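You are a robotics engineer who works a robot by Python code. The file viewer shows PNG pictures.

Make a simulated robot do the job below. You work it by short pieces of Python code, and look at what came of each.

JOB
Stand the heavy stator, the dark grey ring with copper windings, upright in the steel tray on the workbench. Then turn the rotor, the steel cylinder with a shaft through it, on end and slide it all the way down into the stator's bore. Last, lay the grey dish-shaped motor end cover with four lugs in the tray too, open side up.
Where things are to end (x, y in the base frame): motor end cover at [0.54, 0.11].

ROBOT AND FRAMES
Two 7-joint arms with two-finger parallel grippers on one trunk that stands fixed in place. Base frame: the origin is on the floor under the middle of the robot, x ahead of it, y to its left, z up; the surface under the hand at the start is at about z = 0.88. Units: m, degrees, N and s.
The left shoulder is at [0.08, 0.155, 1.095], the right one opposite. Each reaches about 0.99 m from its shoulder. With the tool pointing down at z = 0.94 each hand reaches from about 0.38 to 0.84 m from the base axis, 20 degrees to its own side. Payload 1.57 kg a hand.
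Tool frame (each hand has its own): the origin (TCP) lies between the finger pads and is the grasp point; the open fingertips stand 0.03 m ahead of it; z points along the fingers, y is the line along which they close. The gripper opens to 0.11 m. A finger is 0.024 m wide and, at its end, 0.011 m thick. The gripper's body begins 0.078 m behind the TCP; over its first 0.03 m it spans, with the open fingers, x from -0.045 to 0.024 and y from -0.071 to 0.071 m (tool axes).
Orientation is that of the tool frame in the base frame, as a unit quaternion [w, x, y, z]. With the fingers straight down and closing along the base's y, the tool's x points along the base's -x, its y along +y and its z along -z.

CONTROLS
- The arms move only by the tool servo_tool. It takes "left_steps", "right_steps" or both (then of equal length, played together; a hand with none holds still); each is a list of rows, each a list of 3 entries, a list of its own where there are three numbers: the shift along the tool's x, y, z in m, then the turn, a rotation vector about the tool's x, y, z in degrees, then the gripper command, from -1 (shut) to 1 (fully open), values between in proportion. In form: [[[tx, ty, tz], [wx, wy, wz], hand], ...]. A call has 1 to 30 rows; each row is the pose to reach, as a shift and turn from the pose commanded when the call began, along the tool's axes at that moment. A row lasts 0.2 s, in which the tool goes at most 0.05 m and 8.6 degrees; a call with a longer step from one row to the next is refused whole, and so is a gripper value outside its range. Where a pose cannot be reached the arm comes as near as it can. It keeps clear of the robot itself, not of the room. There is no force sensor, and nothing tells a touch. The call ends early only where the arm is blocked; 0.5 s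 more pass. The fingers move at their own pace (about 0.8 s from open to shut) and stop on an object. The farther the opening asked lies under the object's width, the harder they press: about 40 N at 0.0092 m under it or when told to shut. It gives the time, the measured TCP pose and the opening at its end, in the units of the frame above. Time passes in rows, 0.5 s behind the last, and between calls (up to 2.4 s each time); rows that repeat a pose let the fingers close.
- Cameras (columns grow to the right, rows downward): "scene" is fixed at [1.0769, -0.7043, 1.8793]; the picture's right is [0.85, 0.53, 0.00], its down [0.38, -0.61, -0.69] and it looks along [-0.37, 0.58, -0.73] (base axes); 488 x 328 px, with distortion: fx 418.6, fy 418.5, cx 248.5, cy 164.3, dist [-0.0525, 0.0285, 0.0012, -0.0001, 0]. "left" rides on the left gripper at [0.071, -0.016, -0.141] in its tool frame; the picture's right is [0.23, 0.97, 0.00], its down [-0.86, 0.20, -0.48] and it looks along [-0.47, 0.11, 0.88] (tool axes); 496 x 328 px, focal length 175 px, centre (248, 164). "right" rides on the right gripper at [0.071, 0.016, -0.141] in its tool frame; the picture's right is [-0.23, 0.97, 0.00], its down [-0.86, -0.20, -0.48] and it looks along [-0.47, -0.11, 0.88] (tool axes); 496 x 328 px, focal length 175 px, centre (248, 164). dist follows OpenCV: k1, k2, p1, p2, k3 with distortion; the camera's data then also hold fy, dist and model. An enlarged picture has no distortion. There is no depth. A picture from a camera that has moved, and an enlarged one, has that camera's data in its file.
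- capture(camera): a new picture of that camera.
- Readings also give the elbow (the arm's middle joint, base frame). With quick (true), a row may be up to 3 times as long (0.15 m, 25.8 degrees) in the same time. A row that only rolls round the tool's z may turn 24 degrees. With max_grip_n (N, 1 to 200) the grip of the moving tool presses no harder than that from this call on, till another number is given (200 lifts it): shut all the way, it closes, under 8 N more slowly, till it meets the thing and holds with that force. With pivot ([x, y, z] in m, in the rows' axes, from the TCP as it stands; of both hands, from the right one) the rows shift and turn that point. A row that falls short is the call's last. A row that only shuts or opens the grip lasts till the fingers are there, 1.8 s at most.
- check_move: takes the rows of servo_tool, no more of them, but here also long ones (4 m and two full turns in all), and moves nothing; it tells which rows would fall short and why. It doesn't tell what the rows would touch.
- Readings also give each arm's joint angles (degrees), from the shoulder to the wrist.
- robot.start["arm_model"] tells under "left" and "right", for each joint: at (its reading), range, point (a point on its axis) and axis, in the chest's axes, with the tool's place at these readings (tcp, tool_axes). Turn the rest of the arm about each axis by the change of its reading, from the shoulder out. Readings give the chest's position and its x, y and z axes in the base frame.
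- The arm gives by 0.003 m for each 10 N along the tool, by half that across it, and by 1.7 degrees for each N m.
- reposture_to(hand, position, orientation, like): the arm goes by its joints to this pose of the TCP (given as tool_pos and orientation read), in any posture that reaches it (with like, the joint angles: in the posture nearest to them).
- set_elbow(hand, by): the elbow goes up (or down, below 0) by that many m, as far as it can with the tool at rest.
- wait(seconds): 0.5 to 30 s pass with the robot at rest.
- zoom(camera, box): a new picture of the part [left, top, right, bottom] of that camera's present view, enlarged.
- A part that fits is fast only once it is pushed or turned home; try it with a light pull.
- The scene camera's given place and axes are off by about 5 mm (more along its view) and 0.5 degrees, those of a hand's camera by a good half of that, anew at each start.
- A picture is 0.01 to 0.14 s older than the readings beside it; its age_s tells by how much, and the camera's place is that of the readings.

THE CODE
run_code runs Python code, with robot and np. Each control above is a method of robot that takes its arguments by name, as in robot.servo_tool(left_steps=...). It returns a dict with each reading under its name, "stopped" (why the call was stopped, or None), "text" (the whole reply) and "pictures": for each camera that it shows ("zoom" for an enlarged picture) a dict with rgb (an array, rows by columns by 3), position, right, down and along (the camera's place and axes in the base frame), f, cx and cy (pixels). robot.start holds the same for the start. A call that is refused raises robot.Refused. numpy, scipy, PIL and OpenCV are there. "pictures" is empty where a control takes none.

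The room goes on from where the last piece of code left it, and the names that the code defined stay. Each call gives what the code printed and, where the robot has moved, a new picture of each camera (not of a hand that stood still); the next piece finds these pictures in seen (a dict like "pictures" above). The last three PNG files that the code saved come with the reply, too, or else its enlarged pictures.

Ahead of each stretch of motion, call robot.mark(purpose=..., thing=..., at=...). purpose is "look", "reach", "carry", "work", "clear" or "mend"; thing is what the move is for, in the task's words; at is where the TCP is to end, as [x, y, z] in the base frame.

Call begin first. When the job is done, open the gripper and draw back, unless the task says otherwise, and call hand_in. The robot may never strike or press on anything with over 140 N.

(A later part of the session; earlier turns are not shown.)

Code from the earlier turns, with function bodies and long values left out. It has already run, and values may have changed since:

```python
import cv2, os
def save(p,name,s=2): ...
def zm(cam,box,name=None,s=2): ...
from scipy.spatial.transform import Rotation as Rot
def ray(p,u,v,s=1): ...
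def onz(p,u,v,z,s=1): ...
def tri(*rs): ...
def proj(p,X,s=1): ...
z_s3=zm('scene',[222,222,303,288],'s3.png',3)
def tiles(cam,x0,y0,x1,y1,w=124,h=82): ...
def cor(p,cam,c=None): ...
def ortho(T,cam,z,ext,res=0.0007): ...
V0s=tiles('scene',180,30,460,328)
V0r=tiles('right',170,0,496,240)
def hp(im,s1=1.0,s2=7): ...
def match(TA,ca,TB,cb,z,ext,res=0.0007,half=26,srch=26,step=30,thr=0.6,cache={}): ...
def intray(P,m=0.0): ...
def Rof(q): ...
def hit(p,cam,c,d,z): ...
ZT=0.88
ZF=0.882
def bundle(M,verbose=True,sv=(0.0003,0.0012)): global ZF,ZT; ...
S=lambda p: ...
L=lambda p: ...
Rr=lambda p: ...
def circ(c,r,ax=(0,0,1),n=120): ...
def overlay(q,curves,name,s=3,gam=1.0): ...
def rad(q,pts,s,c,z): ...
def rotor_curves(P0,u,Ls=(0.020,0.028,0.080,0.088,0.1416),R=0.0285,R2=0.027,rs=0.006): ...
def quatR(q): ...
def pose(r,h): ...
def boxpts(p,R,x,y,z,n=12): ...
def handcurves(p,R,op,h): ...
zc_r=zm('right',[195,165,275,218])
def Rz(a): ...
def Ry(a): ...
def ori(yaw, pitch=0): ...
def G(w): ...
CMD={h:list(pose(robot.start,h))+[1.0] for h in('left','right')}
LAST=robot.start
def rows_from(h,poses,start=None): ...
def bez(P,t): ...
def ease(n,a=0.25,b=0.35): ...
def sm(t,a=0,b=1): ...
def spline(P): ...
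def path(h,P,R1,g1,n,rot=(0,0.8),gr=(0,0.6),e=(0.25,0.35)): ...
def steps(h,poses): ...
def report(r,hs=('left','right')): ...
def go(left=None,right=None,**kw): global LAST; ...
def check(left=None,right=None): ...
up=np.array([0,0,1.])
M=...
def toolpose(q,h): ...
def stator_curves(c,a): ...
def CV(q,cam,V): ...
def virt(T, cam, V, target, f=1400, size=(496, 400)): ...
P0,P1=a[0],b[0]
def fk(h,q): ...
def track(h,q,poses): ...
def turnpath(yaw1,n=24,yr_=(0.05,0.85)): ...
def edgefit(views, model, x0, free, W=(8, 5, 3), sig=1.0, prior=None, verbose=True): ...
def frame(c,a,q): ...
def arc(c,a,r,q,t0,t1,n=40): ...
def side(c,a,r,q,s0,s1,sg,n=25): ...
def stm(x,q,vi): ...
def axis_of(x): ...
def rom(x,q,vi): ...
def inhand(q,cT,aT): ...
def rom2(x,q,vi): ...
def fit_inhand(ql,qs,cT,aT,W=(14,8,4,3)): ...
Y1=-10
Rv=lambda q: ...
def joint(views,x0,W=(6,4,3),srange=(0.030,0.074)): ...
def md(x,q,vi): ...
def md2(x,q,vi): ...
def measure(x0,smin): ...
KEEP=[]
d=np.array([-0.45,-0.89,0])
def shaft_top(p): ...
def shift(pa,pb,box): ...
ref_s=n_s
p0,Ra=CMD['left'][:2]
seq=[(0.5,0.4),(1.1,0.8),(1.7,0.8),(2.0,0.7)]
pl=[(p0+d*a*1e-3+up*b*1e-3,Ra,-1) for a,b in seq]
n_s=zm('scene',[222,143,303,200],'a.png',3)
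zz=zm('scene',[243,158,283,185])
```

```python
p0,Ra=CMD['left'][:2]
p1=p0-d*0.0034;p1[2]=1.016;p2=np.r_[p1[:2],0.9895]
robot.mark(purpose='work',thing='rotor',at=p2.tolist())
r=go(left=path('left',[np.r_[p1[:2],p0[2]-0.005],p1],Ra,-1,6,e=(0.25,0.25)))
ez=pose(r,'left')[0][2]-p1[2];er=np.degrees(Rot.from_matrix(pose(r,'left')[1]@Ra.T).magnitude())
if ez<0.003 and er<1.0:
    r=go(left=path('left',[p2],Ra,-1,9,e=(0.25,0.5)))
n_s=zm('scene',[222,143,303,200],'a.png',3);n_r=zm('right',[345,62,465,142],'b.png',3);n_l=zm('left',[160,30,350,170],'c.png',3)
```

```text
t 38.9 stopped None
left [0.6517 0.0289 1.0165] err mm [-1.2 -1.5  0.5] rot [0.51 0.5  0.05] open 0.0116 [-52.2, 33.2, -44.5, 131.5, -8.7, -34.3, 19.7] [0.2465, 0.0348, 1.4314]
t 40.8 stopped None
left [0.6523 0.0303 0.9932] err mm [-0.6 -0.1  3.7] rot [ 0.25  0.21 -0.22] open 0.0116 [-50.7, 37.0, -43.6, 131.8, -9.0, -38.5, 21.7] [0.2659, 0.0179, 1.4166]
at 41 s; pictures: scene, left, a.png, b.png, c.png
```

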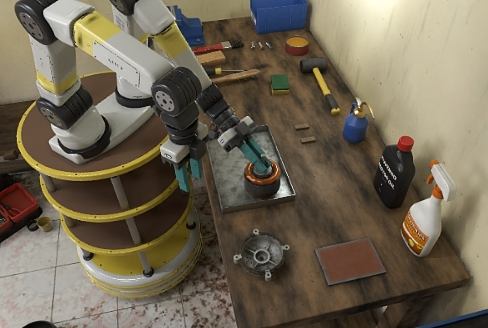

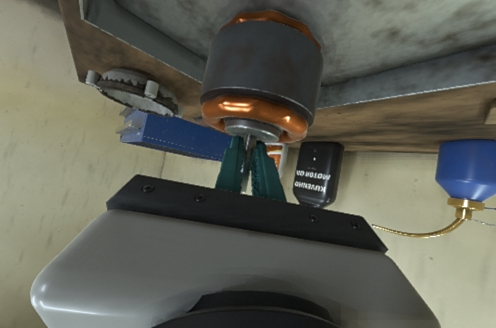

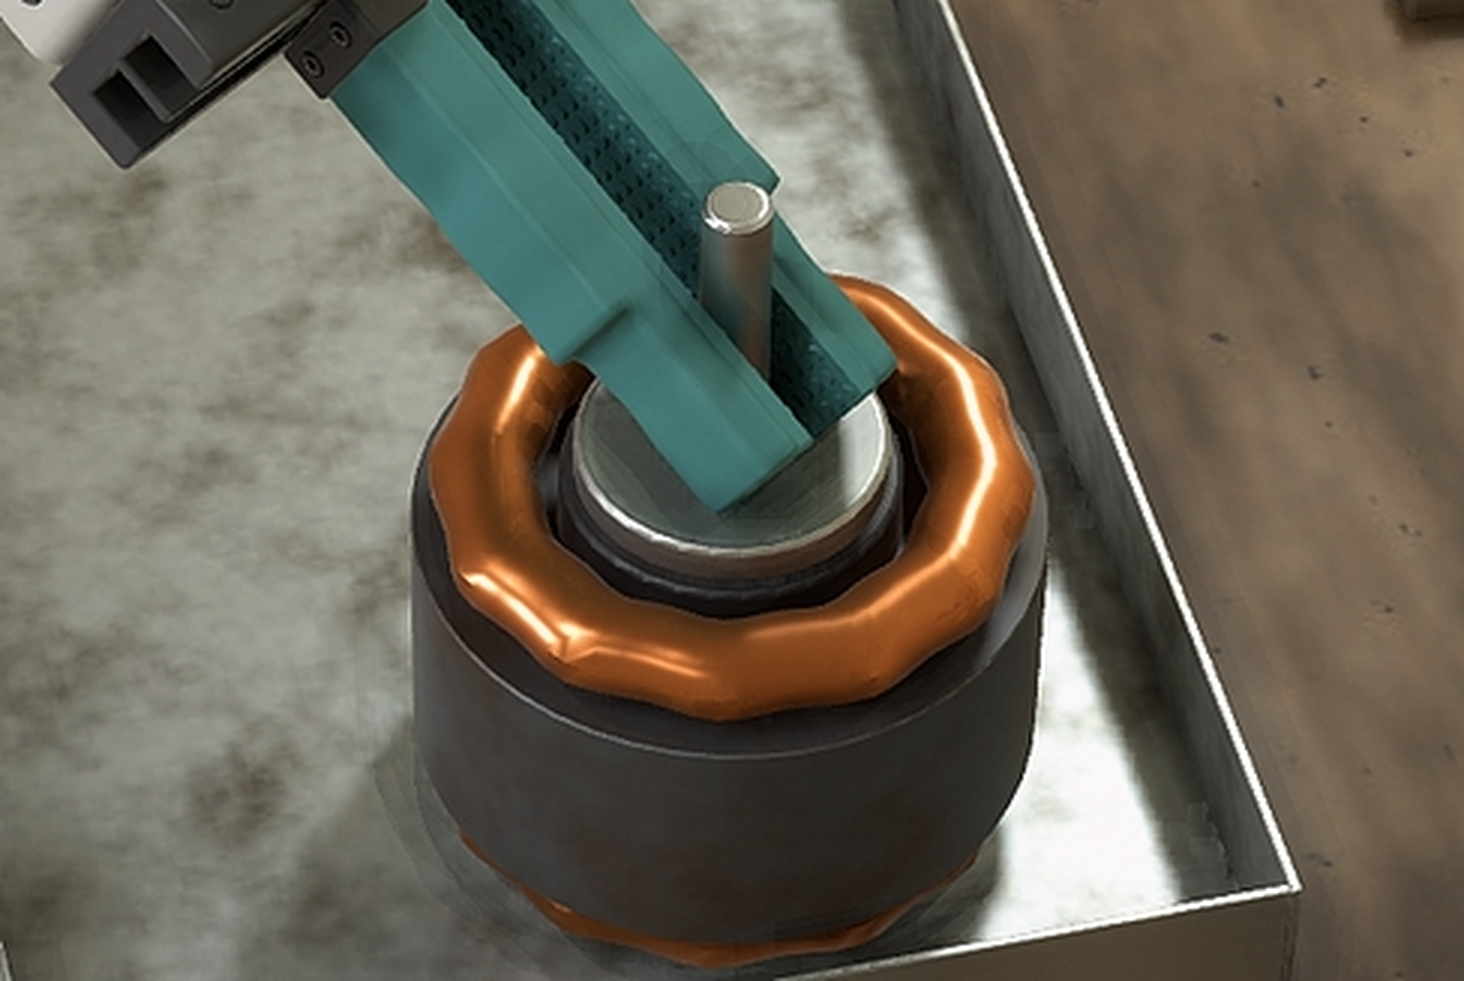

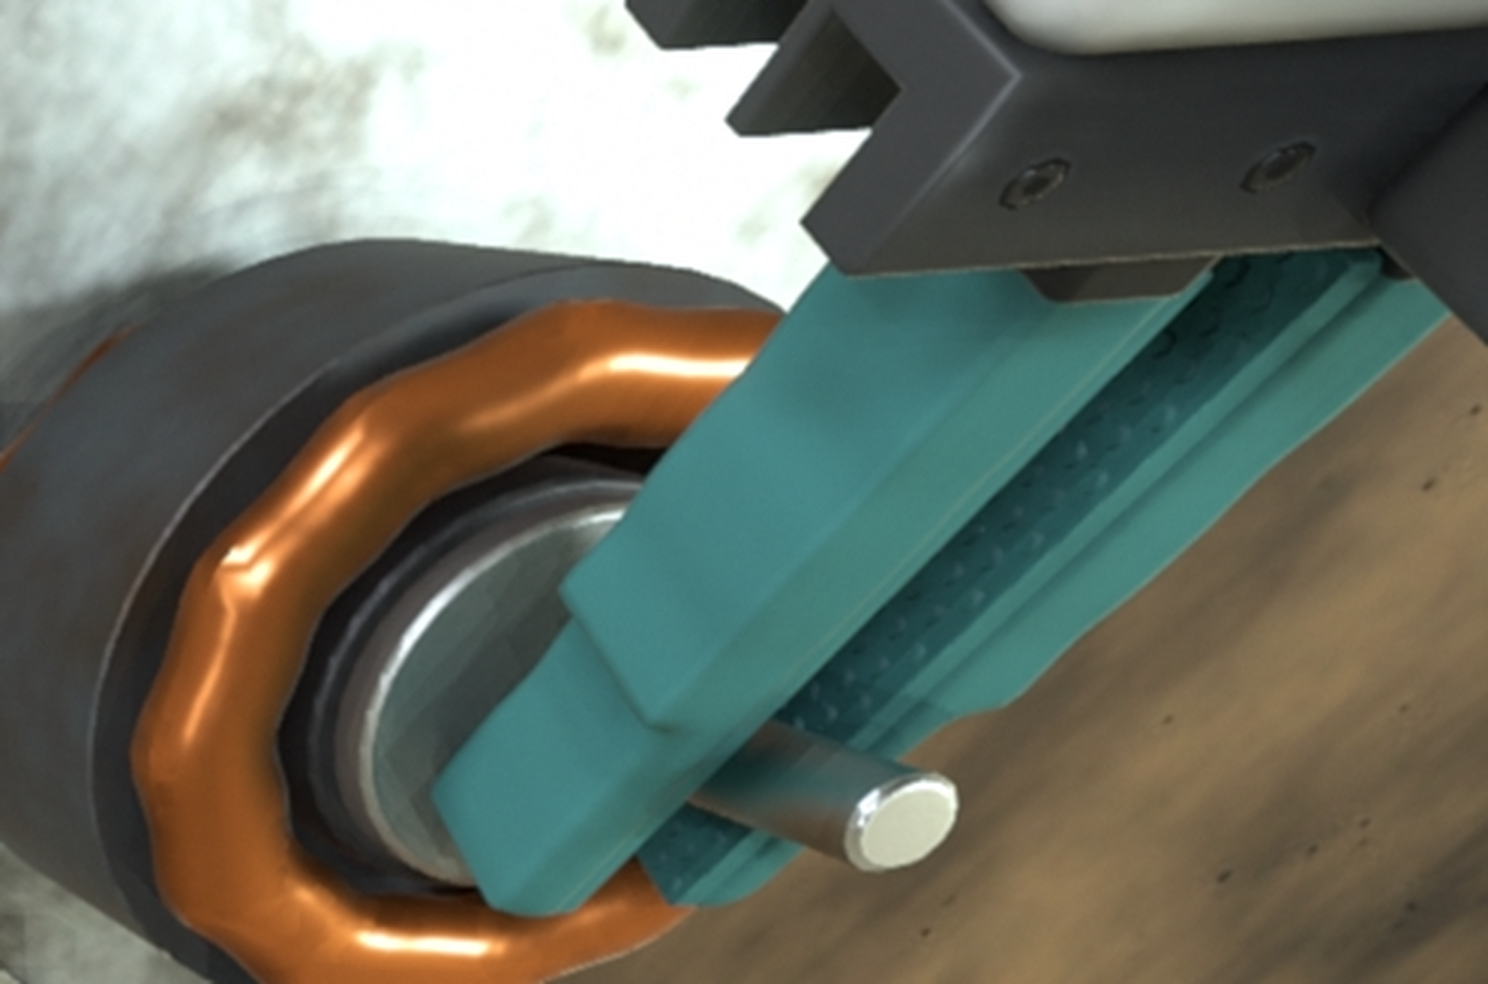

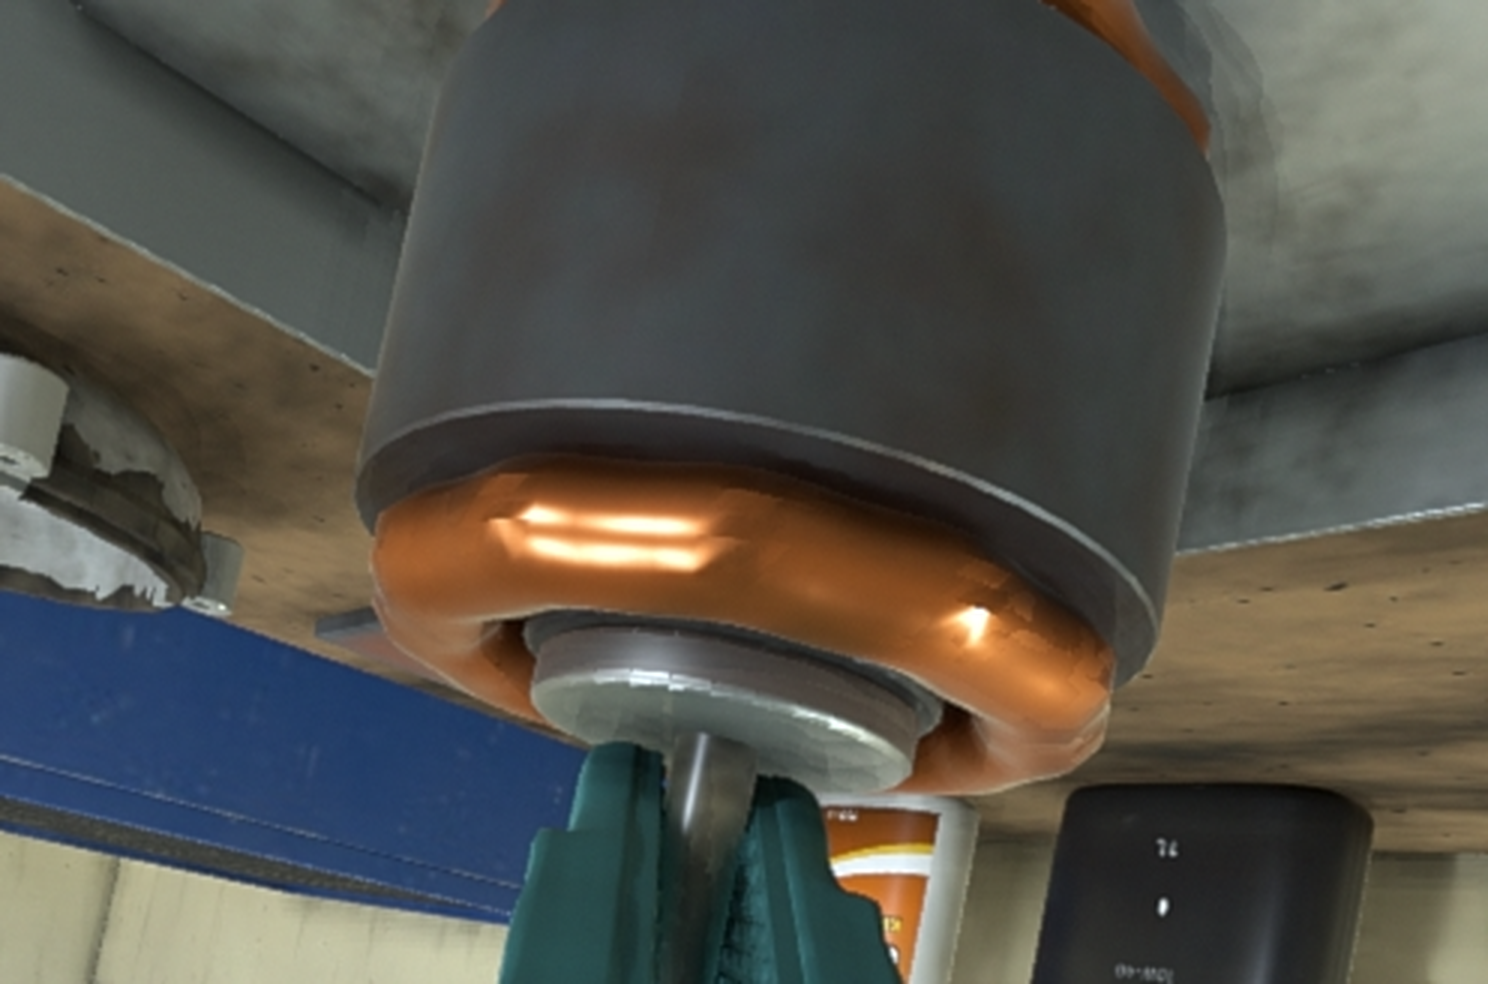

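```python
Vr=tiles('right',240,0,496,230);Vl=tiles('left',20,0,496,140);KEEP.append((Vr,Vl))
for V,c_ in((Vr,'right'),(Vl,'left')):M.append(match(V0s,'scene',V,c_,ZT,[0.35,1.05,-0.3,0.6],srch=14,step=26))
M=[m for m in M if m];bundle(M,verbose=False,sv=(0.0007,0.0015));print(ZT,ZF)
print('shaft top',tri(ray(S(n_s),738,203,3),ray(CV(n_r,'right',Vr),908,824,3)))
print('rotor length',np.linalg.norm(P1-P0))
zl_=tri(ray(S(z_s3),631,135,3),ray(CV(zc_r,'right',V0r),952,352,3))[0][2]
lugs=np.array([onz(S(z_s3),u_,v_,zl_,3) for u_,v_ in[(631,135),(1087,373),(815,785),(347,521)]]);CC=lugs.mean(0);print(lugs,CC)
def onplane(q,u_,v_,s,n):
    o,d_=ray(q,u_,v_,s);return o+d_*((CC-o)@n)/(d_@n)-[CC[0],CC[1],0]
print(onplane(S(z_s3),866,303,3,np.array([1.,0,0])),onplane(S(z_s3),475,381,3,np.array([0,1.,0])),onplane(CV(zc_r,'right',V0r),442,611,3,np.array([1.,0,0])))
vc=virt(Vl,'left',Vl,np.r_[CC[:2],0.90],f=950,size=(496,330))
prof=[(0.060,zl_+0.003),(0.0595,0.905),(0.056,0.893),(0.05,0.885),(0.04,ZT)]
overlay(vc,[circ([*CC[:2],z],r_) for r_,z in prof],'a.png',3,0.6)
```

```text
0.8795218483096616 0.8815134447450681
shaft top (array([0.6604, 0.0281, 1.0236]), [0.0001, 0.0001])
rotor length 0.1409919005945676
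[[ 0.7407 -0.1409  0.9177]
 [ 0.8357 -0.1412  0.9177]
 [ 0.835  -0.2363  0.9177]
 [ 0.7404 -0.2356  0.9177]] [ 0.788  -0.1885  0.9177]
[0.     0.0536 0.8927] [-0.0512  0.      0.8957] [ 0.     -0.0515  0.8943]
at 41 s; pictures: a.png
```

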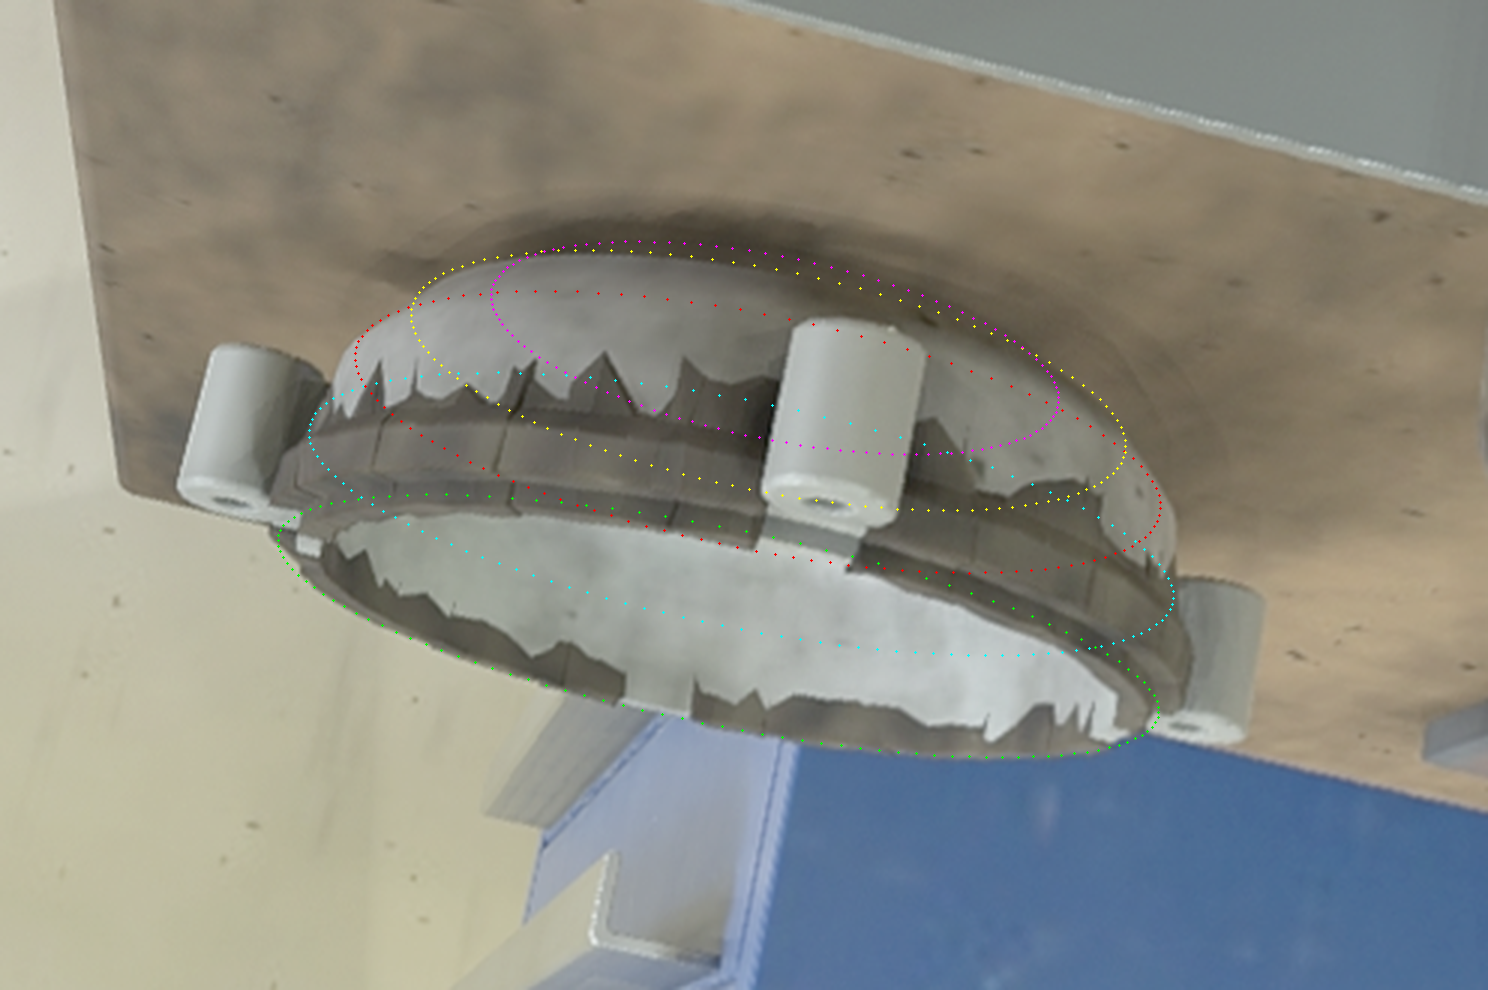

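```python
p0,Ra=CMD['left'][:2]
park=np.array([0.60,0.36,1.15]);Rp=ori(20,55)
rel=p0+up*0.003
sv_=list(CMD['left']);CMD['left']=[rel,Ra,G(0.042)]
back=-np.array([np.cos(np.radians(Y1)),np.sin(np.radians(Y1)),0])
pl=path('left',[rel+up*0.05+back*0.012,rel+up*0.115+back*0.03,park+[0,-0.12,0],park],Rp,G(0.042),16,rot=(0.2,1.0),e=(0.25,0.3))
print(steps('left',pl));ck=check(left=pl)
for (p,R,g),(qq,el,wr) in list(zip(pl,track('left',LAST['left_joint angles'],pl))):print((p-rel).round(3),qq.round(0))
CMD['left']=sv_
assert 'every row' in ck['text']
robot.mark(purpose='clear',thing='rotor',at=park.tolist())
r=go(left=[(p0+up*0.002,Ra,-1),(rel,Ra,G(0.042)),(rel,Ra,G(0.042)),(rel,Ra,G(0.042))])
assert r['left_opening']>0.035
r=go(left=pl)
n_s=zm('scene',[222,143,303,200],'a.png',3);n_r=zm('right',[345,62,465,142],'b.png',3)
```

```text
(np.float64(0.0374), np.float64(4.83))
every row is in reach
[-0.001  0.     0.005] [-50.  37. -43. 132.  -9. -38.  22.]
[-0.004  0.001  0.018] [-52.  35. -44. 132. -10. -37.  21.]
[-0.01   0.002  0.041] [-54.  31. -46. 132. -10. -33.  20.]
[-0.018  0.003  0.072] [-58.  25. -49. 133.  -9. -28.  17.]
[-0.027  0.017  0.104] [-62.  19. -54. 133.  -8. -23.  13.]
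[-0.034  0.05   0.121] [-65.  15. -59. 134.  -7. -20.  10.]
[-0.039  0.085  0.131] [-69.  12. -66. 134.  -4. -17.   5.]
[-0.043  0.122  0.139] [-76.  10. -76. 134.   0. -14.   1.]
[-0.046  0.158  0.145] [-81.  10. -85. 133.   3. -12.  -1.]
[-0.049  0.195  0.15 ] [-83.  11. -91. 132.   4. -10.  -1.]
[-0.051  0.232  0.154] [-81.  11. -93. 131.   5.  -8.  -1.]
[-0.052  0.267  0.156] [-77.  11. -92. 129.   4.  -6.  -1.]
[-0.053  0.295  0.157] [-72.  10. -90. 128.   3.  -6.  -2.]
[-0.053  0.314  0.157] [-66.   8. -86. 126.   2.  -5.  -3.]
[-0.053  0.326  0.157] [-61.   7. -83. 126.   1.  -5.  -3.]
[-0.053  0.33   0.157] [-59.   7. -81. 126.   1.  -5.  -3.]
t 42.5 stopped None
left [0.6526 0.0304 0.993 ] err mm [-0.3 -0.   0.5] rot [ 0.1  -0.13 -0.02] open 0.0415 [-50.5, 37.2, -43.5, 132.0, -8.9, -39.1, 21.7] [0.2622, 0.0216, 1.416]
t 46.7 stopped None
left [0.5986 0.3598 1.1516] err mm [-1.4 -0.2  1.6] rot [ 0.11 -0.09 -0.48] open 0.0415 [-64.7, 6.1, -86.2, 125.9, 0.6, -4.9, -3.7] [0.1338, 0.1967, 1.4829]
at 47 s; pictures: scene, left, a.png, b.png
```

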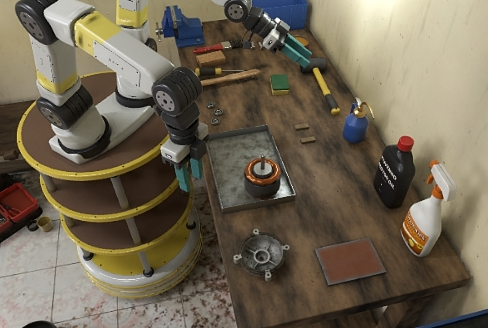

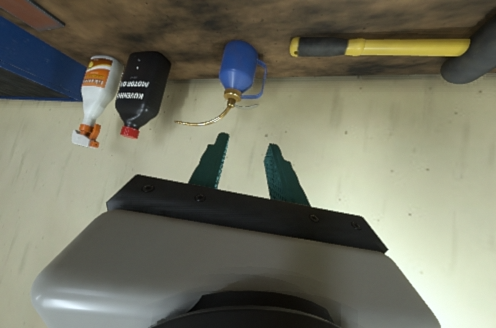

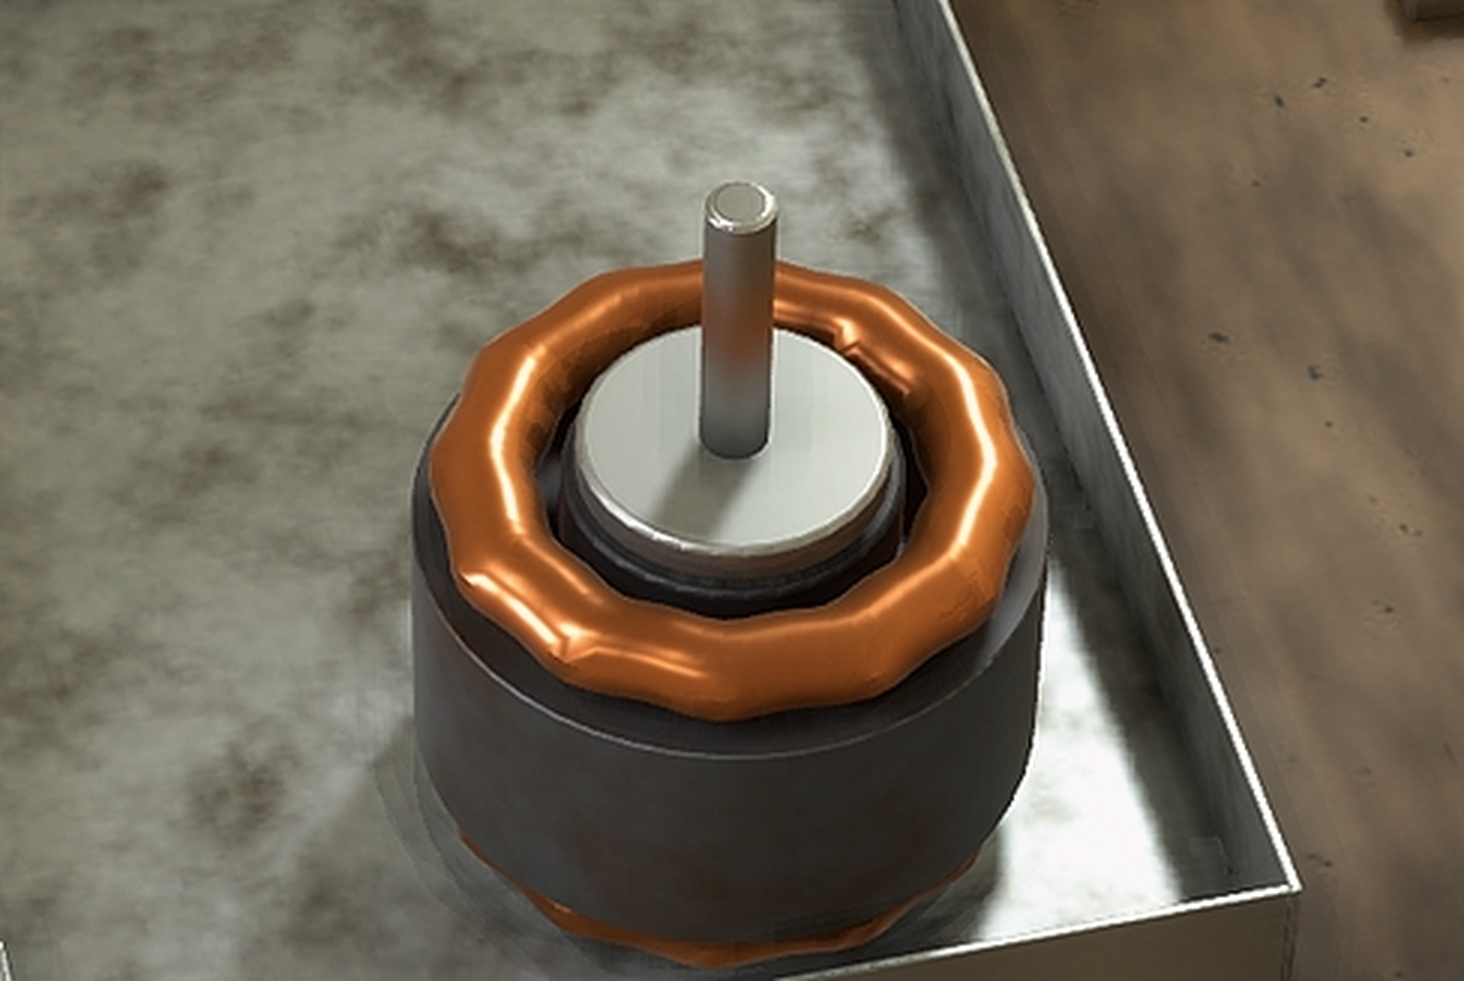

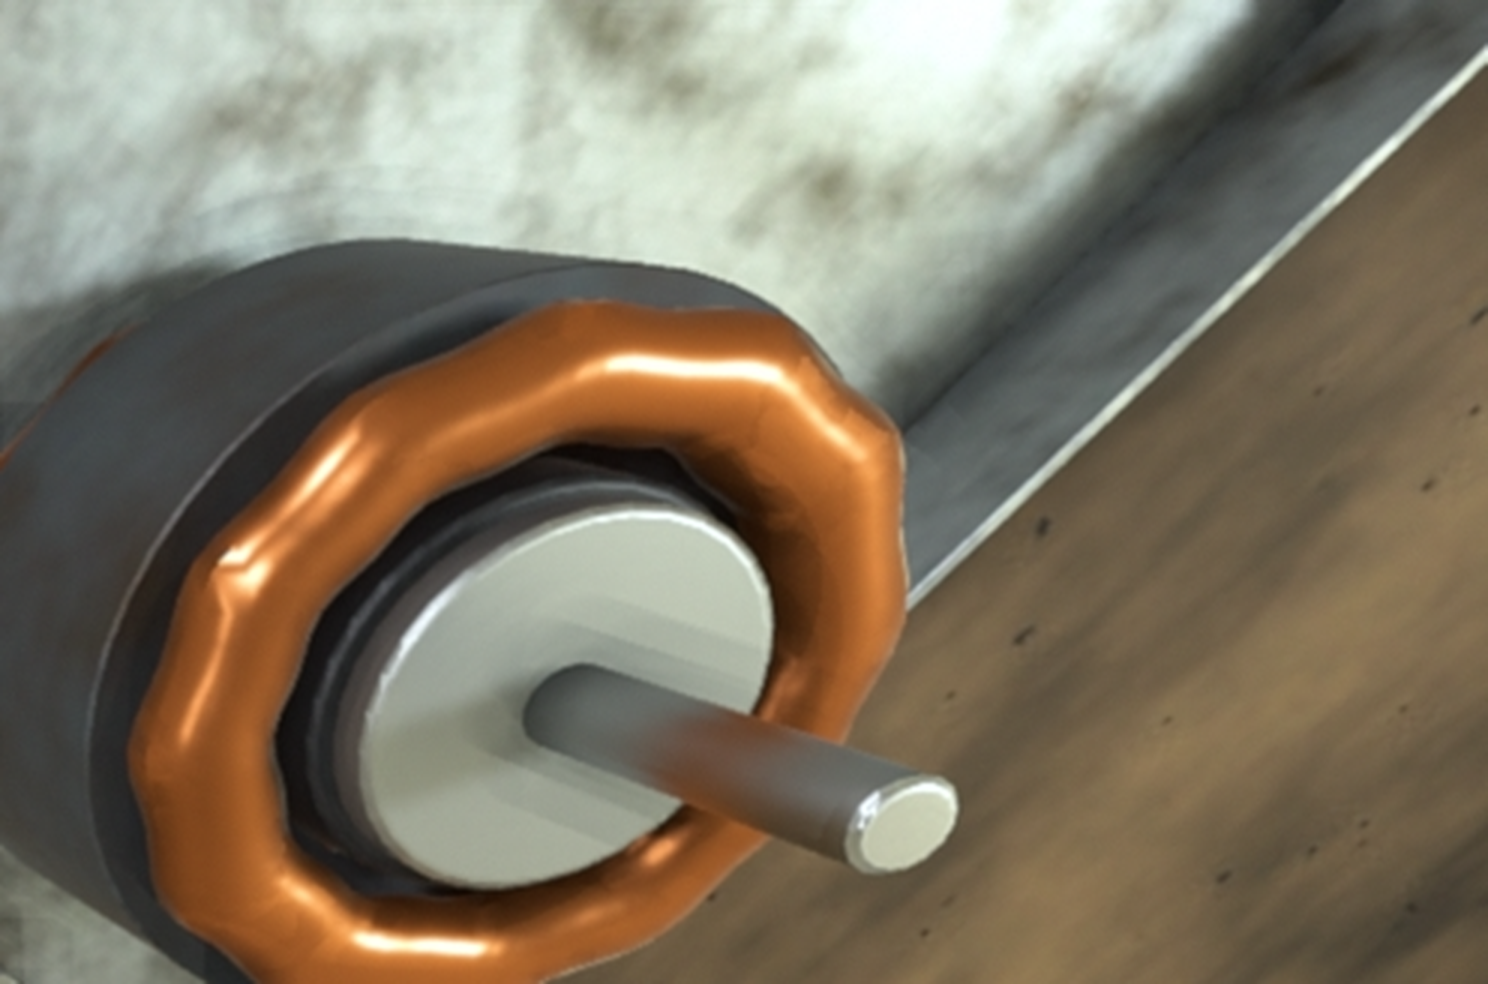

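```python
pr=np.mean([toolpose(k[0][0],'right')[0] for k in KEEP],0);print(pr,CMD['right'][0]);CMD['right'][0]=pr
gc=np.array([CC[0],CC[1]-0.0578,0.9315]);Rc=ori(0)
pl=path('right',[gc+[-0.03,0.005,0.14],gc+up*0.075,gc+up*0.04,gc],Rc,G(0.036),15,e=(0.22,0.5))
print(steps('right',pl));assert 'every row' in check(right=pl)['text']
robot.mark(purpose='reach',thing='motor end cover',at=gc.tolist())
r=go(right=pl)
c_r=zm('right',[190,70,410,215]);c_s=zm('scene',[222,222,303,288])
cur=[circ([*CC[:2],0.9207],0.0545),circ([*CC[:2],0.9207],0.0595),circ([*CC[:2],0.8977],0.0215)]
overlay(Rr(c_r),cur,'a.png',3,0.7);overlay(S(c_s),cur,'b.png',3,0.7)
```

```text
[ 0.5996 -0.2116  1.1308] [ 0.5983 -0.2101  1.1312]
(np.float64(0.0323), 0)
every row is in reach
t 50.2 stopped None
right [ 0.785  -0.2448  0.9296] err mm [-3.   1.5 -1.9] rot [0. 0. 0.] open 0.0364 [4.5, 61.0, -4.5, 45.8, -5.4, 72.2, -5.1] [0.4428, -0.2111, 1.2427]
at 50 s; pictures: scene, right, a.png, b.png
```

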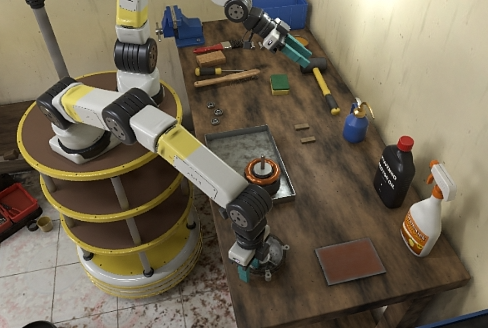

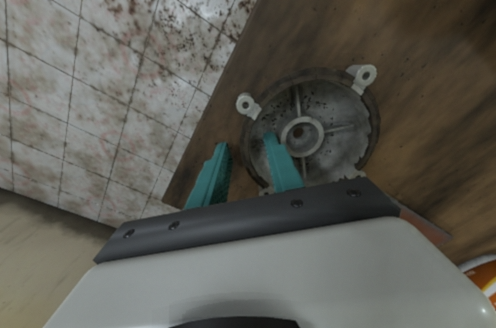

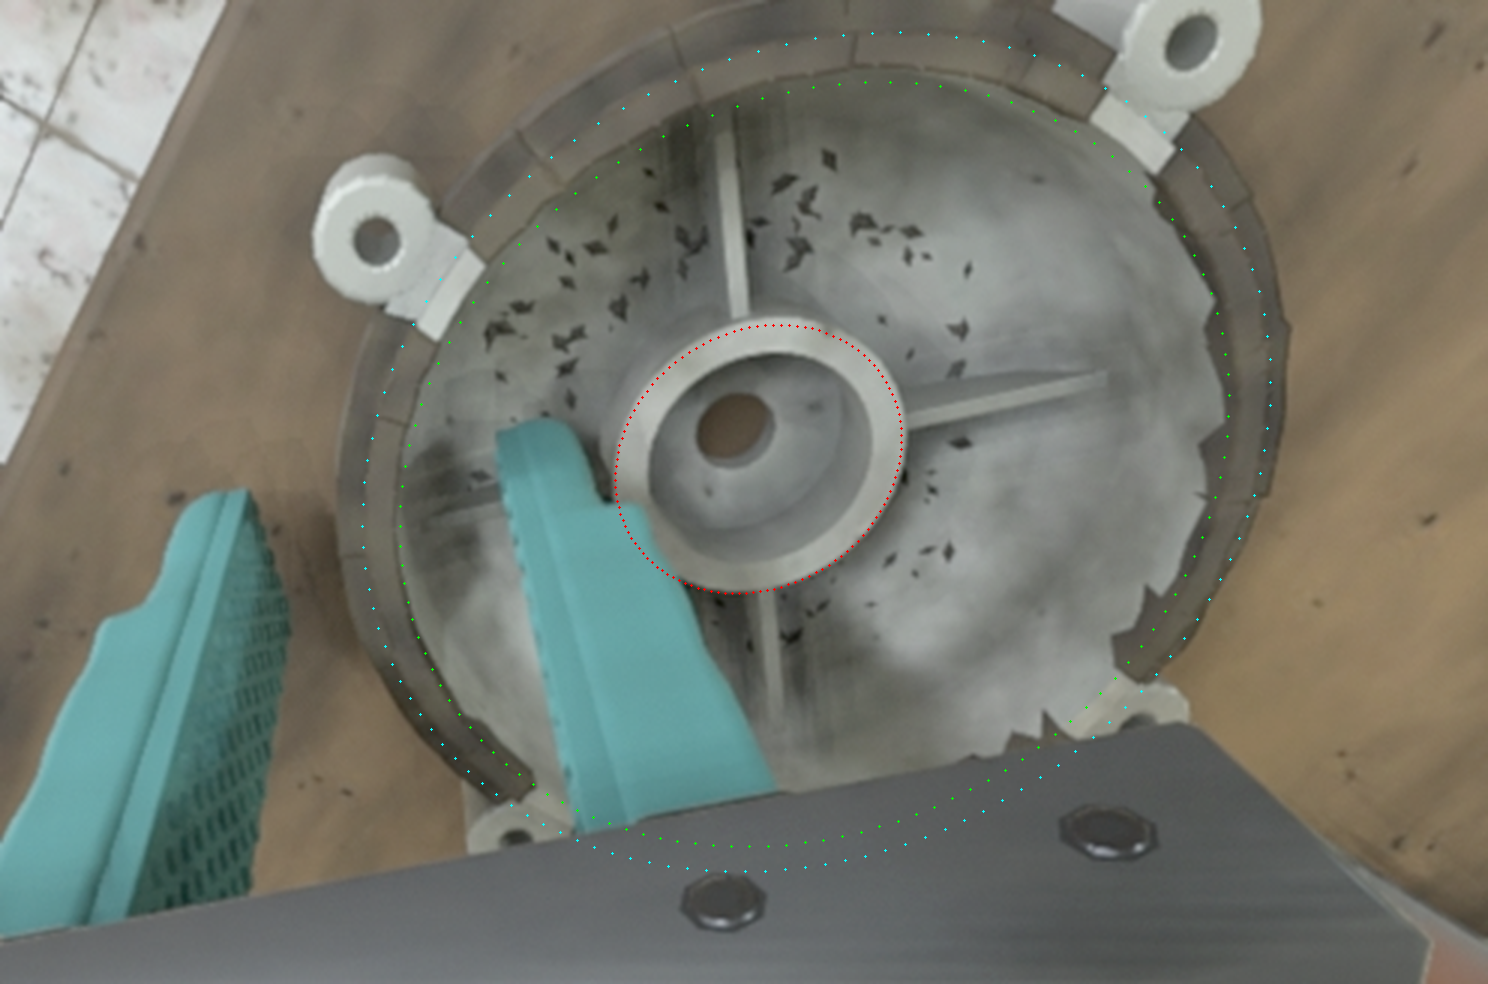

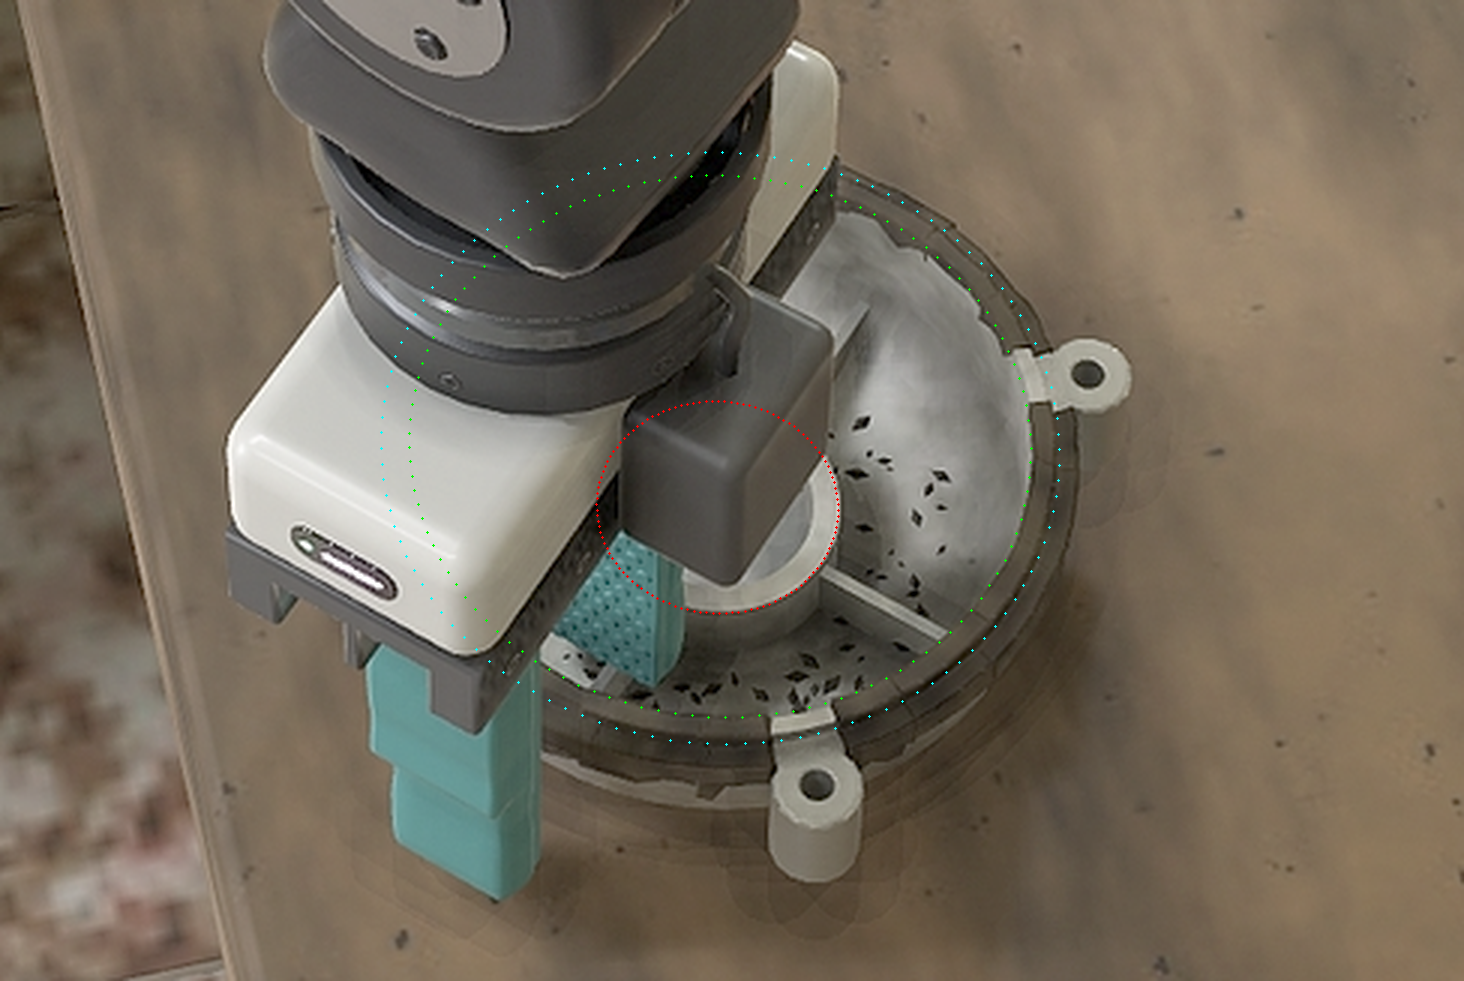

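```python
pm=(toolpose(c_r,'right')[0]+pose(r,'right')[0])/2;print(pm-gc);CMD['right'][0]=pm
robot.mark(purpose='reach',thing='motor end cover',at=gc.tolist())
r=go(right=[(gc,Rc,G(0.030)),(gc,Rc,G(0.015)),(gc,Rc,-1),(gc,Rc,-1)])
c_r1=zm('right',[190,50,410,195]);c_s1=zm('scene',[222,222,303,288])
overlay(Rr(c_r1),cur,'a.png',3,0.7);overlay(S(c_s1),cur,'b.png',3,0.7)
```

```text
[-0.0031  0.001  -0.0018]
t 52.1 stopped None
right [ 0.7884 -0.2459  0.9321] err mm [0.4 0.4 0.6] rot [ 0.8   0.23 -0.11] open 0.006 [5.0, 62.1, -4.1, 43.0, -4.9, 74.1, -5.5] [0.4449, -0.2119, 1.2353]
at 52 s; pictures: scene, right, a.png, b.png
```

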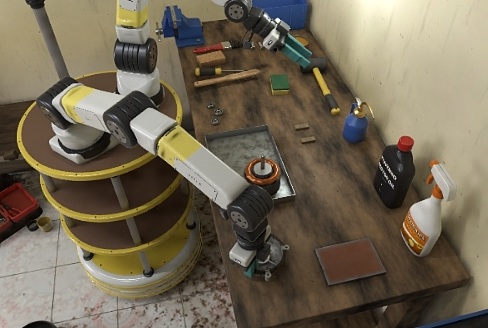

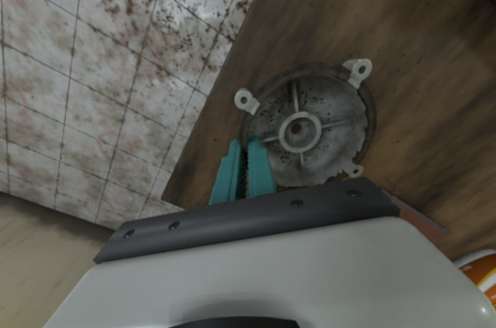

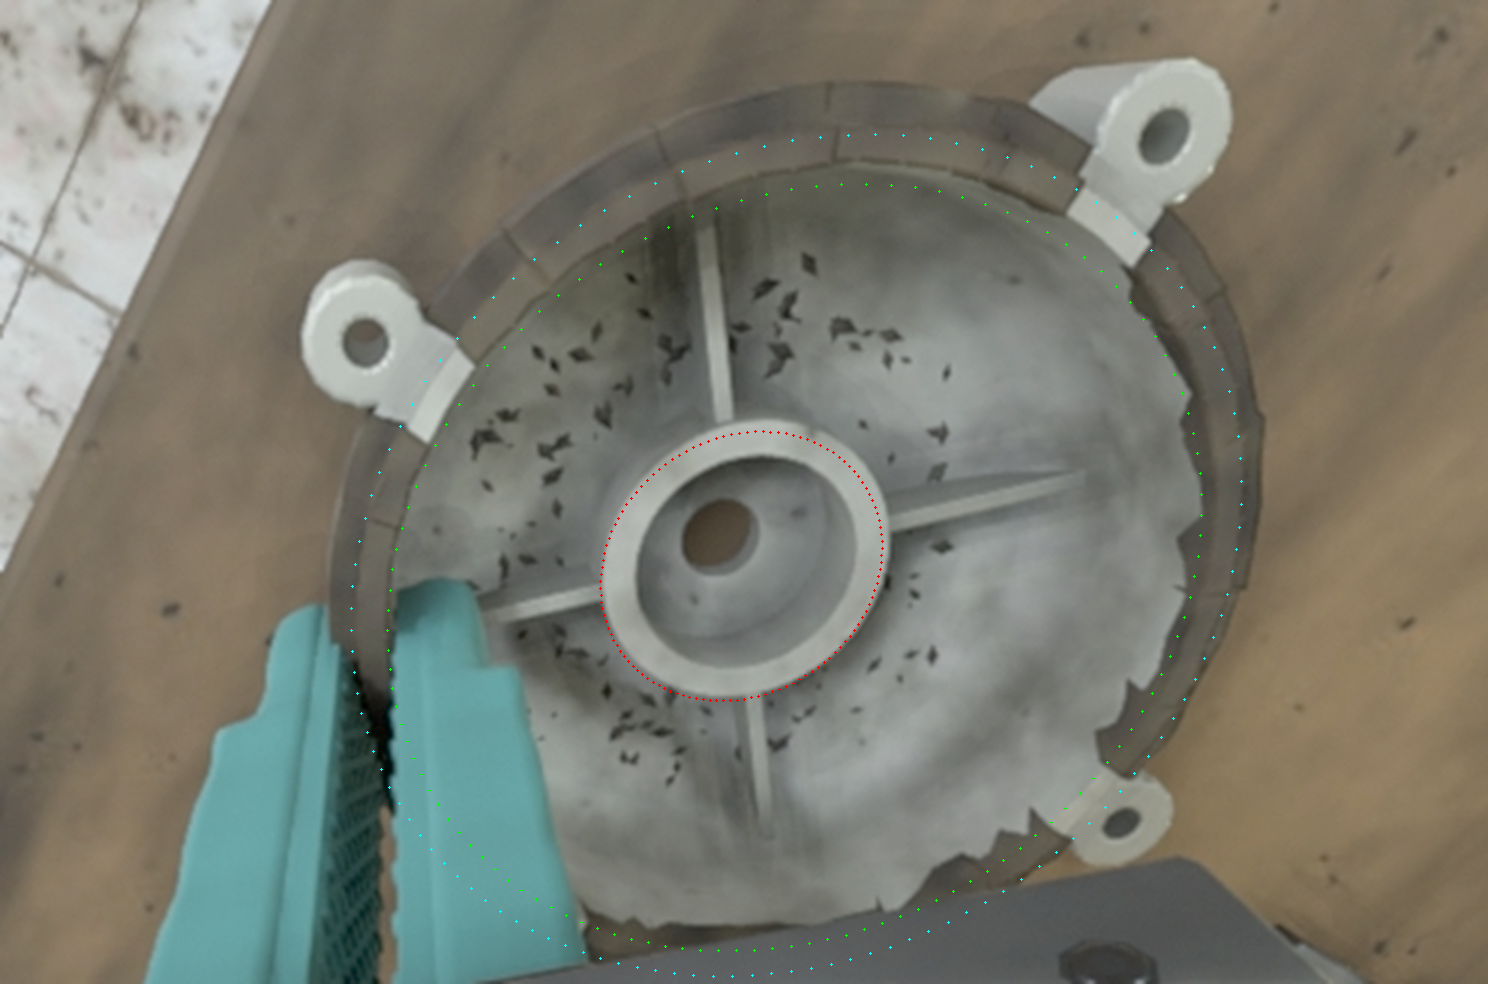

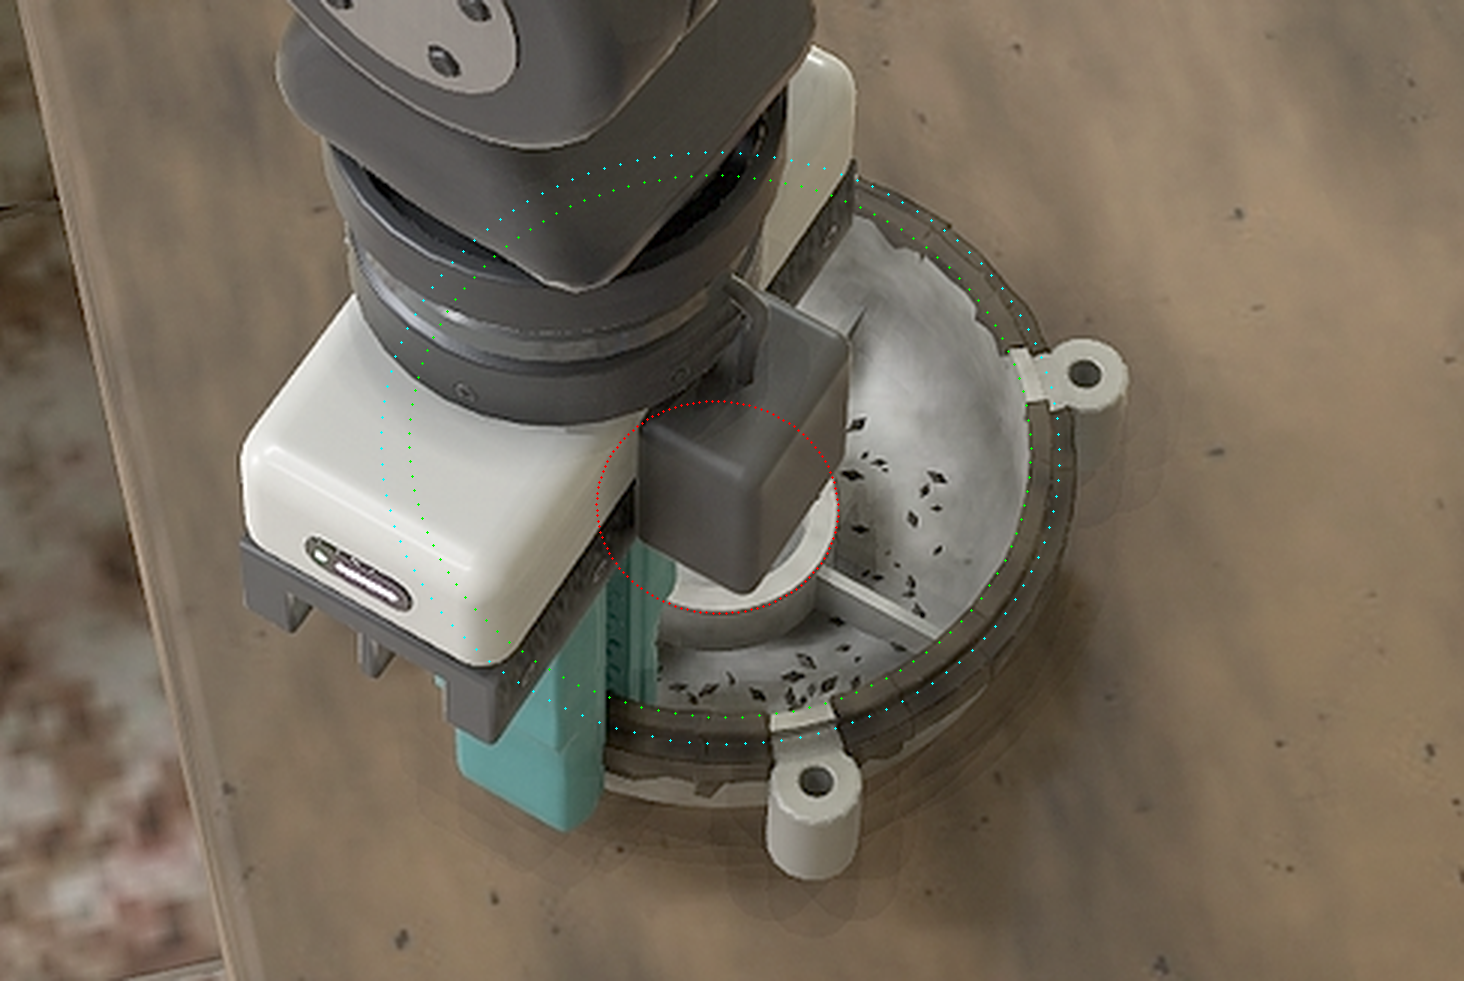

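```python
p1=gc+np.array([-0.004,0.003,0.045])
robot.mark(purpose='carry',thing='motor end cover',at=p1.tolist())
r=go(right=path('right',[p1],Rc,-1,5,e=(0.5,0.35)))
c_r2=zm('right',[190,50,410,195]);c_s2=zm('scene',[222,212,303,278])
overlay(Rr(c_r2),[],'a.png',3,0.7);overlay(S(c_s2),[],'b.png',3,0.7)
```

```text
t 53.4 stopped None
right [ 0.7859 -0.242   0.9777] err mm [1.9 1.3 1.2] rot [-0.23  0.11  0.  ] open 0.0062 [3.7, 59.1, -4.6, 41.9, -5.5, 78.0, -4.9] [0.4349, -0.2084, 1.2584]
at 53 s; pictures: scene, right, a.png, b.png
```

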